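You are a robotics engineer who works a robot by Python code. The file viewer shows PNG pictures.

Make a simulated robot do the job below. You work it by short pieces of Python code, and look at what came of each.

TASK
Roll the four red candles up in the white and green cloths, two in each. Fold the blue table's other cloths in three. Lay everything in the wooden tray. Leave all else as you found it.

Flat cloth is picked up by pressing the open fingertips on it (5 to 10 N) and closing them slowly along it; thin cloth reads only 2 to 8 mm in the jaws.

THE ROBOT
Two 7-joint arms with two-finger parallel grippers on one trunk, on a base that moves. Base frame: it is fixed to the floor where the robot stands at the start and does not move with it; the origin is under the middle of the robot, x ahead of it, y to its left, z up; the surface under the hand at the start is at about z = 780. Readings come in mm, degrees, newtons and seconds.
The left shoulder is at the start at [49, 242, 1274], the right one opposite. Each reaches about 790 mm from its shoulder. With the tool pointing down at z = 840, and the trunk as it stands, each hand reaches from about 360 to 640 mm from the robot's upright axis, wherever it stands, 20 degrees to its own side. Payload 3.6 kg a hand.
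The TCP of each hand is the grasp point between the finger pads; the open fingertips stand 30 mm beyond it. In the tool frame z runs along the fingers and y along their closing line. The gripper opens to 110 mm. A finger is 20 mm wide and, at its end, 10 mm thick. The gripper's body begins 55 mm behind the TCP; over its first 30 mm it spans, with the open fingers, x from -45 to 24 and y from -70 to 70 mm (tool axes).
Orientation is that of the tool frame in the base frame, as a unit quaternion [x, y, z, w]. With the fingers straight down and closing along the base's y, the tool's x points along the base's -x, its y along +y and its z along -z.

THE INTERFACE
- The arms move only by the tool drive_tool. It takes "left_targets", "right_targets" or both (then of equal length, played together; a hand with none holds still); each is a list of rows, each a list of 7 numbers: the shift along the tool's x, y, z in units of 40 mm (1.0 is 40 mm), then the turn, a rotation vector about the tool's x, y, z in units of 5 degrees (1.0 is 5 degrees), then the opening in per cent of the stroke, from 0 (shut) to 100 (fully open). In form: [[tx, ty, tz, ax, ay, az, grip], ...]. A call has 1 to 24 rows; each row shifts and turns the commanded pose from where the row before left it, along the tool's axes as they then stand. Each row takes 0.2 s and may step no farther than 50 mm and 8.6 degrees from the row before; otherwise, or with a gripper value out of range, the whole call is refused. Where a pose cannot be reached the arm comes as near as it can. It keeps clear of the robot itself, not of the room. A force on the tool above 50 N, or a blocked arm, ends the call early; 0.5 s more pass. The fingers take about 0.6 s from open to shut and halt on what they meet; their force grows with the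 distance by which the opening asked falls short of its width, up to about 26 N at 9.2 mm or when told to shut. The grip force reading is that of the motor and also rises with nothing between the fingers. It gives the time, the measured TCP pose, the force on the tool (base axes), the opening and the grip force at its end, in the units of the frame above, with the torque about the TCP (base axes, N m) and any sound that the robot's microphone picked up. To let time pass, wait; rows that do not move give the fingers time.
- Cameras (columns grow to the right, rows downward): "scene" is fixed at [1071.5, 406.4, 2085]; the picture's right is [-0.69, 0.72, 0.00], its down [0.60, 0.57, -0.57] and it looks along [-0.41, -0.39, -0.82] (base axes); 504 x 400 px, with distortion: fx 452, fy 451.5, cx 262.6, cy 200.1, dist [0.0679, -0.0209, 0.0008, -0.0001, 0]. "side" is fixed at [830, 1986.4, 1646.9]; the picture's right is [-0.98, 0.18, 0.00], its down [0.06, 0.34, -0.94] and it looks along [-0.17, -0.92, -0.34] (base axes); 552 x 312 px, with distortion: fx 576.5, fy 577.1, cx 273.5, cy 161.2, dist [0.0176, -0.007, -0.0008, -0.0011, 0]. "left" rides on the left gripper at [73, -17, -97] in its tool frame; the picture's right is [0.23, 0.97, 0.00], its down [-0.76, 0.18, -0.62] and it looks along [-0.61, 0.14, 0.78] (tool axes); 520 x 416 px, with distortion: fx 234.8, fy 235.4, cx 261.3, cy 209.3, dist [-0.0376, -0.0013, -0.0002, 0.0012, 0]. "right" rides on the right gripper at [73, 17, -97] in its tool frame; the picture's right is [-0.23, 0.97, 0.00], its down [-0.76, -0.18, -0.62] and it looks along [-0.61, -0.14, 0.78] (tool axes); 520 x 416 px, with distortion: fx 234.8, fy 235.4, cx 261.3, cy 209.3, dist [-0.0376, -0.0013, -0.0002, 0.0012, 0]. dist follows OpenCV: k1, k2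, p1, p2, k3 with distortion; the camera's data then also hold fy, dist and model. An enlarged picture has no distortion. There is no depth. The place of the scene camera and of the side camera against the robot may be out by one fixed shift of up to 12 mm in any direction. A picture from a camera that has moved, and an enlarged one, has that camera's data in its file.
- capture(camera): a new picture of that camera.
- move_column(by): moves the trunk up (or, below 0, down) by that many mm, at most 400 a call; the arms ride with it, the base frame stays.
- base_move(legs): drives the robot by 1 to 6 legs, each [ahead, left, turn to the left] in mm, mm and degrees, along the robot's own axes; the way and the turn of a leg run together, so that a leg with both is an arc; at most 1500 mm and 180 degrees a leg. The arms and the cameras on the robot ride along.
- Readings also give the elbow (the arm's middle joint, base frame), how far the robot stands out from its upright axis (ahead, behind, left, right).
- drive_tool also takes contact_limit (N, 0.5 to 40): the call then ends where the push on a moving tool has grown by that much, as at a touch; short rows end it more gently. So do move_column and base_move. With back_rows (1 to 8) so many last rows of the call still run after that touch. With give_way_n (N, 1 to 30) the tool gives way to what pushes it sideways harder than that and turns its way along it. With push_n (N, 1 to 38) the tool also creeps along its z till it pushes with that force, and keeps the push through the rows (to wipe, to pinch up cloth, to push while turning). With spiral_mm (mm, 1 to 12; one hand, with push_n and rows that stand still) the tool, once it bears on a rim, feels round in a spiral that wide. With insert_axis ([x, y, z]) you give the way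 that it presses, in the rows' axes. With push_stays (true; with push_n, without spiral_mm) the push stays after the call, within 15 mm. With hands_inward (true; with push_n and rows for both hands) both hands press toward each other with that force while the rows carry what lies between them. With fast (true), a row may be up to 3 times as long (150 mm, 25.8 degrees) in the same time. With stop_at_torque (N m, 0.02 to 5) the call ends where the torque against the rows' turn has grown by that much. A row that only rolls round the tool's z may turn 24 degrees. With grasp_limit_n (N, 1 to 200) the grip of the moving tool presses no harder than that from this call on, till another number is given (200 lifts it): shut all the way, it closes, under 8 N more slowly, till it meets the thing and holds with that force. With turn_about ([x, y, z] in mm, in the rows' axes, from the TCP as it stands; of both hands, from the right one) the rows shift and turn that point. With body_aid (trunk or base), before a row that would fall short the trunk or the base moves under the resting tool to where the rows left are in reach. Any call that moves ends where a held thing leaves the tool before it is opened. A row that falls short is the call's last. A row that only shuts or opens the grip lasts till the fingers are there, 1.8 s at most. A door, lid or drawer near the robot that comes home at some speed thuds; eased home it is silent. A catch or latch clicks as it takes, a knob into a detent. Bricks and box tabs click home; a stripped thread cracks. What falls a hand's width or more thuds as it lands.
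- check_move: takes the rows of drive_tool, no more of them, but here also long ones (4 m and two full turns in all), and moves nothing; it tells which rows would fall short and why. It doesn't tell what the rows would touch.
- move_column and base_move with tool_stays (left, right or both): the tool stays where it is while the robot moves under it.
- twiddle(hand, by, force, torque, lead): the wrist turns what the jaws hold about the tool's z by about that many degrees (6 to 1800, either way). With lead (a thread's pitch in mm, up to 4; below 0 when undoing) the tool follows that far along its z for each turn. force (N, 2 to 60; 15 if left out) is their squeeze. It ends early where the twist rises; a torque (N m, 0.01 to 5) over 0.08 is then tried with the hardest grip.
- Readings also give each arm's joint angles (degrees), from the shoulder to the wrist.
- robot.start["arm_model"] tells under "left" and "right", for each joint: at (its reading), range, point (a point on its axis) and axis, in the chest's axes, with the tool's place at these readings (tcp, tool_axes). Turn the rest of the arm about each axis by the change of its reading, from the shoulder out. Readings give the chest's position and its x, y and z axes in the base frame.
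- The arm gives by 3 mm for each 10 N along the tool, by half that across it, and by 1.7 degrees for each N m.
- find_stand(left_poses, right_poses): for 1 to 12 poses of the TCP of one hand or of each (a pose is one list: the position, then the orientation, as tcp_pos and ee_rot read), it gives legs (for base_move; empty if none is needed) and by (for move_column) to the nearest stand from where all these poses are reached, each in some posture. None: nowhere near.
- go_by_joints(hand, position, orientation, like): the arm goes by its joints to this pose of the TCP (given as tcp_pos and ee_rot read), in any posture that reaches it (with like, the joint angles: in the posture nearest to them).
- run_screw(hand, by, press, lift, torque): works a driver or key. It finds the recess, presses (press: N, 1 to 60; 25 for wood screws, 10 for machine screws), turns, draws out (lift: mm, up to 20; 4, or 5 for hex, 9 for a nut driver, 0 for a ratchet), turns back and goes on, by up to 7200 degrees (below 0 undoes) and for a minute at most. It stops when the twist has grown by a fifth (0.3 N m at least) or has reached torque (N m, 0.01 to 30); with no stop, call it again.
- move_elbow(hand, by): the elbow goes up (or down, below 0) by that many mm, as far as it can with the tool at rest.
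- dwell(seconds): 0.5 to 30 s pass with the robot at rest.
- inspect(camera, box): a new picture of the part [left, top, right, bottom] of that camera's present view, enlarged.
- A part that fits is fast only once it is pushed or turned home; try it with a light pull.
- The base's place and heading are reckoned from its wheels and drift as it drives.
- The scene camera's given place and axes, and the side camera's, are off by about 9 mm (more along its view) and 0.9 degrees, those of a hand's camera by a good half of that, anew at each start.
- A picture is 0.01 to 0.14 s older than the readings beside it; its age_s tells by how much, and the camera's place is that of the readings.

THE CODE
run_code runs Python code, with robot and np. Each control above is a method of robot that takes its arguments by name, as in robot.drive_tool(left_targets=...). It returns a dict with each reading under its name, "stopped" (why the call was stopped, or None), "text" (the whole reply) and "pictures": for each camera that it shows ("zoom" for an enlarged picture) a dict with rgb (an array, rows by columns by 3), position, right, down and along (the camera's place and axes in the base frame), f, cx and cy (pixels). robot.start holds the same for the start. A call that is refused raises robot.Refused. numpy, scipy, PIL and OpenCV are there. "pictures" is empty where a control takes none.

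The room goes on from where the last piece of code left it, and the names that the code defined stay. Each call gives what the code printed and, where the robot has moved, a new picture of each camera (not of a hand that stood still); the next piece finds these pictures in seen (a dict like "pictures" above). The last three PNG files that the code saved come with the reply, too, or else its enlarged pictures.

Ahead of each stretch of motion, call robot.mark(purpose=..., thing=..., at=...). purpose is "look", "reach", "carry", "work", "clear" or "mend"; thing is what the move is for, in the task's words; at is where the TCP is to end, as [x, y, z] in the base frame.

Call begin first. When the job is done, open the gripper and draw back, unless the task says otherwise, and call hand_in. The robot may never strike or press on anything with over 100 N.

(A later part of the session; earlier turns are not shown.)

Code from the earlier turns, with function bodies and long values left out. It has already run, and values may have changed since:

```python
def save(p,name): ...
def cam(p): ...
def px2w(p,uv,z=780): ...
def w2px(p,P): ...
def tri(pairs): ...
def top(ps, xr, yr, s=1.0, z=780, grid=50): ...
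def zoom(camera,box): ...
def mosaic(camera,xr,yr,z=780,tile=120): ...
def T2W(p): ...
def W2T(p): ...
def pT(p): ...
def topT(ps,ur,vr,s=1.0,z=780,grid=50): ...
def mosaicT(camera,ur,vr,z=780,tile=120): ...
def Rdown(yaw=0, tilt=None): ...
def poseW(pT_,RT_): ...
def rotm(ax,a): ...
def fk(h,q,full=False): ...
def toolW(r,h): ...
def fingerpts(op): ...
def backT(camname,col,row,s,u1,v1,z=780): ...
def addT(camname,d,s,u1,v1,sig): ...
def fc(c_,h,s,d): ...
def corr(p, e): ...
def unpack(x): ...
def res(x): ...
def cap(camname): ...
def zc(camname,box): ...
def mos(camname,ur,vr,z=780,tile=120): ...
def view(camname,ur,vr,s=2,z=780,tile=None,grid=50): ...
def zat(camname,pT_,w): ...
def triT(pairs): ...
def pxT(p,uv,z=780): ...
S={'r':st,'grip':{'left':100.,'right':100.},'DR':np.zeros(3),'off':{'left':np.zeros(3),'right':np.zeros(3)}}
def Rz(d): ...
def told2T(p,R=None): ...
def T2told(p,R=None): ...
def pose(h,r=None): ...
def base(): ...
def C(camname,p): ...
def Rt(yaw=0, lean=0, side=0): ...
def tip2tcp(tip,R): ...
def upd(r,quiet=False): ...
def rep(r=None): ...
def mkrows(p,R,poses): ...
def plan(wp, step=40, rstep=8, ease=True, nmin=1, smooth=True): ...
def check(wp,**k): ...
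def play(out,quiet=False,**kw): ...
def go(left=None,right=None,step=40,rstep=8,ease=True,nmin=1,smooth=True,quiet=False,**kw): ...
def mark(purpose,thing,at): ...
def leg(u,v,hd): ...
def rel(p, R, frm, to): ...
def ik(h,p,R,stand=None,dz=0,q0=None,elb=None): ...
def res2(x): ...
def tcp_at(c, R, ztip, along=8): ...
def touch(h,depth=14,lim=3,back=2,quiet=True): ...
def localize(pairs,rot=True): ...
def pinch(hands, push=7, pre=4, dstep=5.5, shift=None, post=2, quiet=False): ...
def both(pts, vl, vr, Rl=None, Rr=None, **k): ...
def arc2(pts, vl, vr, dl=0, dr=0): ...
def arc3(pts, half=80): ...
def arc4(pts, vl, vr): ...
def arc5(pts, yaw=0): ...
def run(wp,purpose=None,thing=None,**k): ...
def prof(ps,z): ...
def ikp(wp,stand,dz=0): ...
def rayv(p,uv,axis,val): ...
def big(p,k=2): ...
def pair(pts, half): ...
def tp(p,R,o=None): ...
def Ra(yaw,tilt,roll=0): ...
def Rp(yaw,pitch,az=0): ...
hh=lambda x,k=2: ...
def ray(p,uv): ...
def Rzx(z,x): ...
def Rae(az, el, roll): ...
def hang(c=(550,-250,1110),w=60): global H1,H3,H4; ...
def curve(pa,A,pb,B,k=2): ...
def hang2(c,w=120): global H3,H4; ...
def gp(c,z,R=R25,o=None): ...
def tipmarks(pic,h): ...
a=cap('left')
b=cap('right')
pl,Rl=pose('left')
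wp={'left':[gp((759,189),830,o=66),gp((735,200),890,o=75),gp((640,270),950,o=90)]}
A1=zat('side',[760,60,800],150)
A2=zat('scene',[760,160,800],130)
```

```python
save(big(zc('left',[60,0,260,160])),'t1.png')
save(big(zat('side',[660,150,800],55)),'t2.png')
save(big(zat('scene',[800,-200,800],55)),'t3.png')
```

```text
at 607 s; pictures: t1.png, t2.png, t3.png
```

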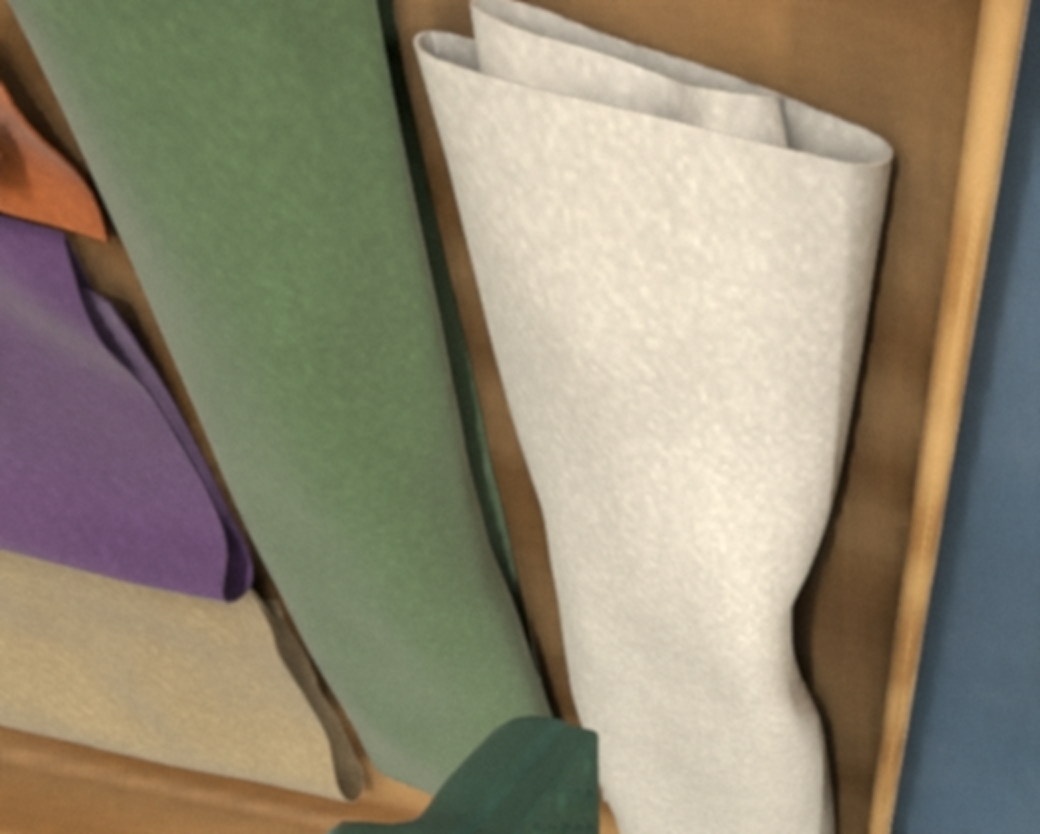

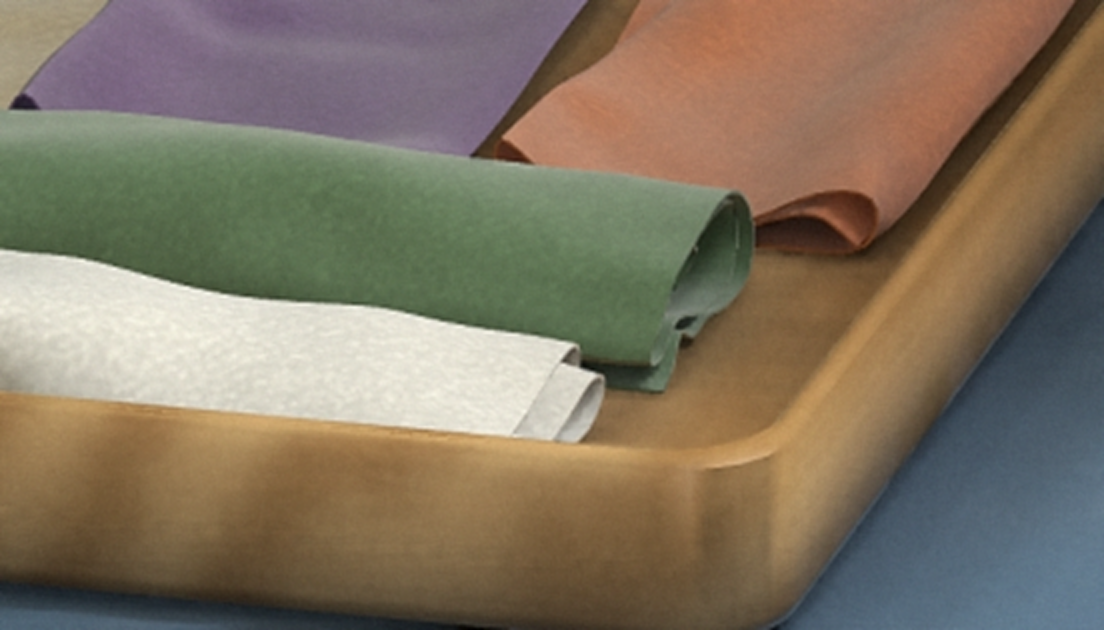

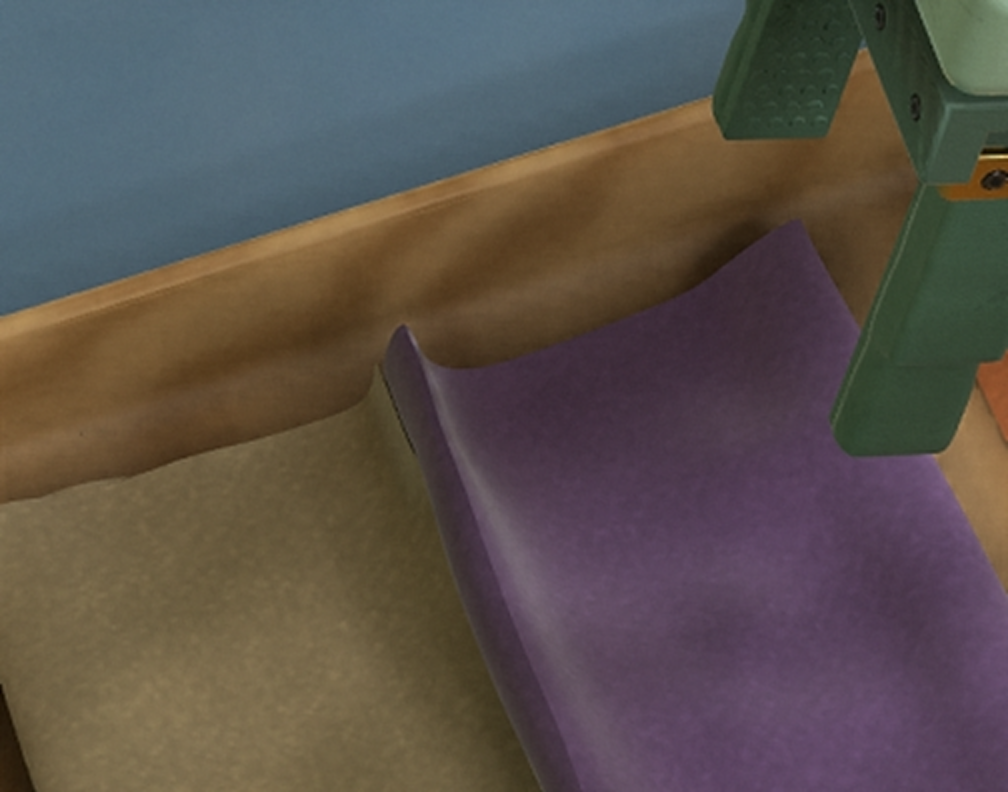

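```python
run({'right':[gp((640,-200),950,o=90)]},'clear','wooden tray',step=35)
save(view('scene',(230,1000),(-720,600),0.8,790,grid=100),'t1.png')
save(view('scene',(560,970),(-280,290),1.9,792,grid=50),'t2.png')
save(big(zat('side',[760,0,800],150)),'t3.png')
```

```text
t 608.6 stopped: None base [65.4 34.3 -0.6] chest z 1170.3
  l tcp [631.4 269.9 976.8] z [ 0.43  0.   -0.9 ] y [-0.01  1.    0.  ] F [-0.3  0.2  0.2] op 88.5 ff 0.1 elb [ 358.  475. 1047.] q [  64   44  -48  109   90 -117   87]
  r tcp [ 632.1 -199.6  977. ] z [ 0.42  0.   -0.91] y [-0.01  1.   -0.  ] F [ 0.1  0.3 -0.3] op 90.1 ff 0.1 elb [ 356. -323.  969.] q [  51   23  -23  108   90 -148   89]
   right joints allow a turn about the tool's z of : [80.0, -260.0]
at 609 s; pictures: scene, right, side, t1.png, t2.png, t3.png
```

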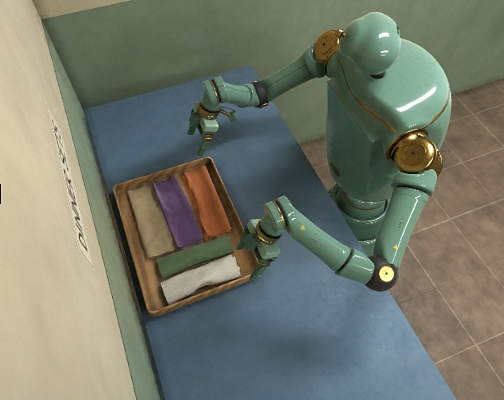

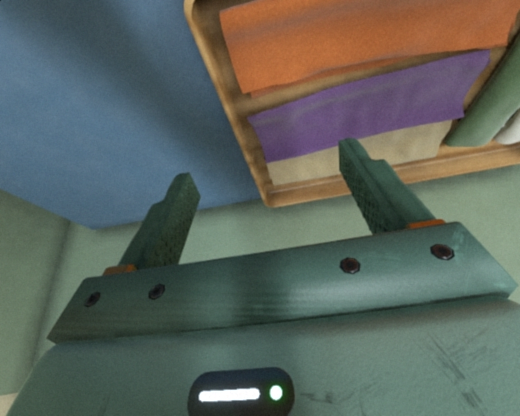

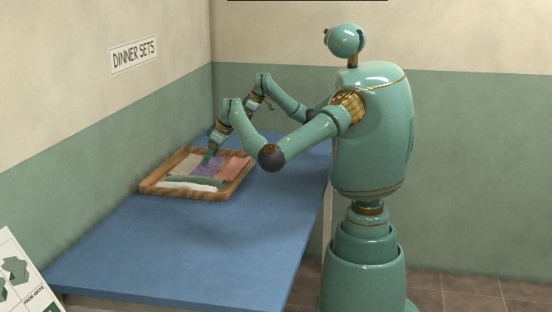

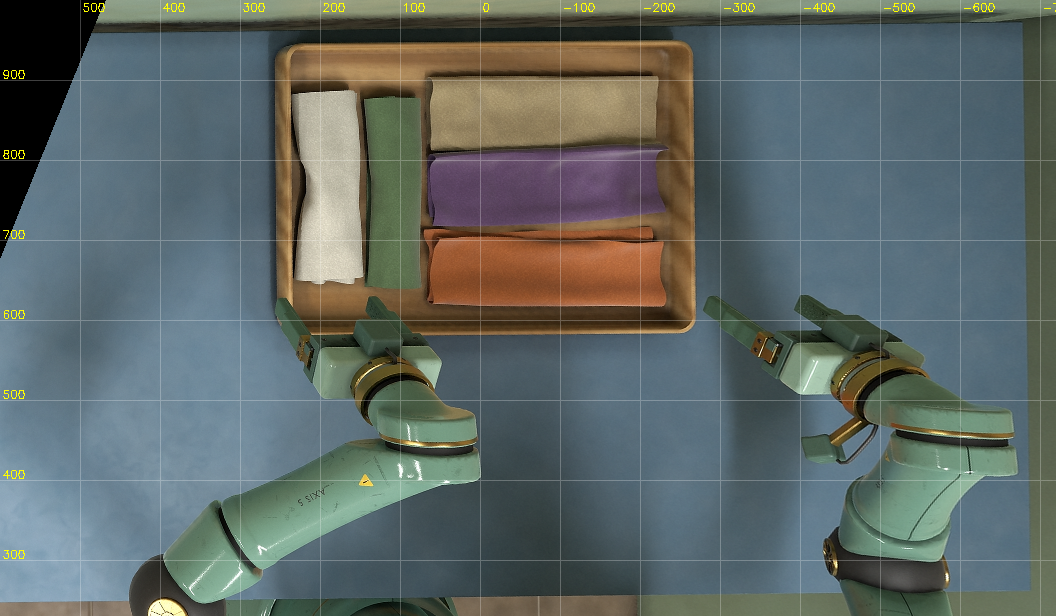

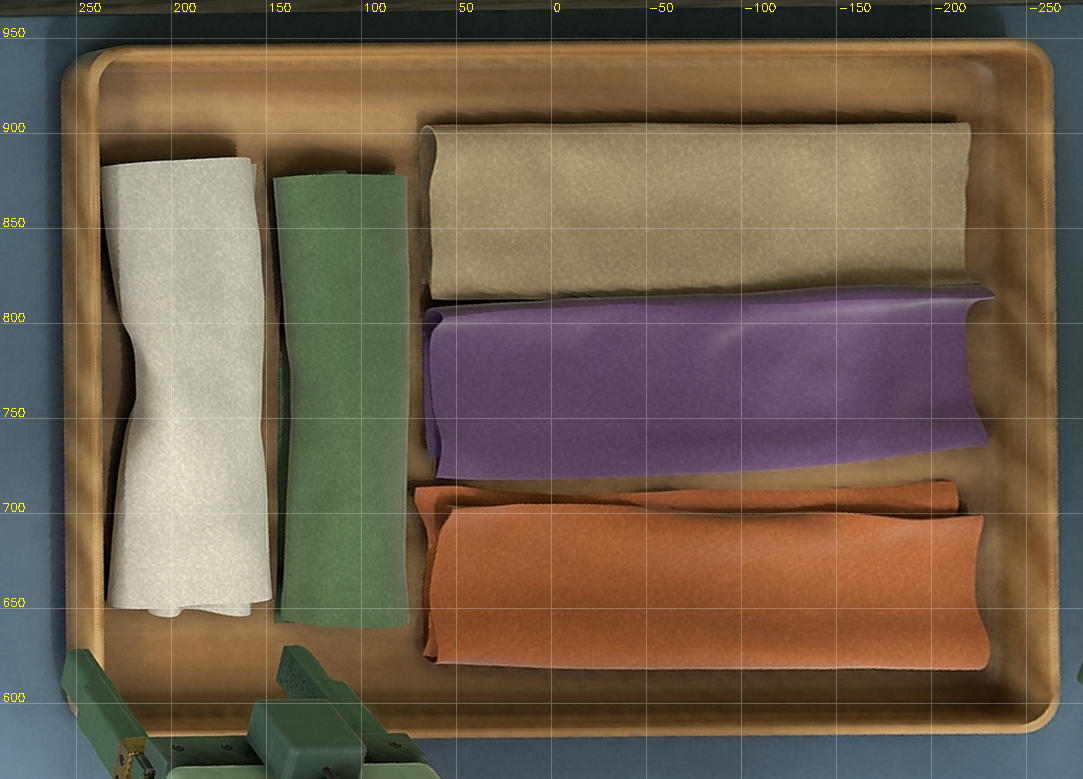

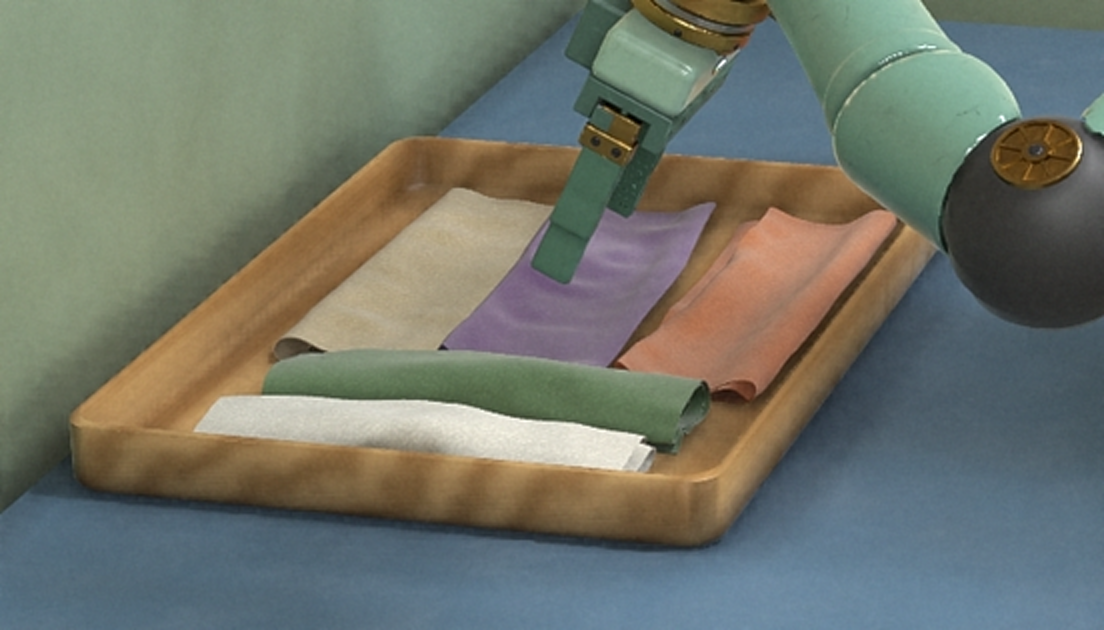

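Request:
hand_in()

```text
Handed in.
```

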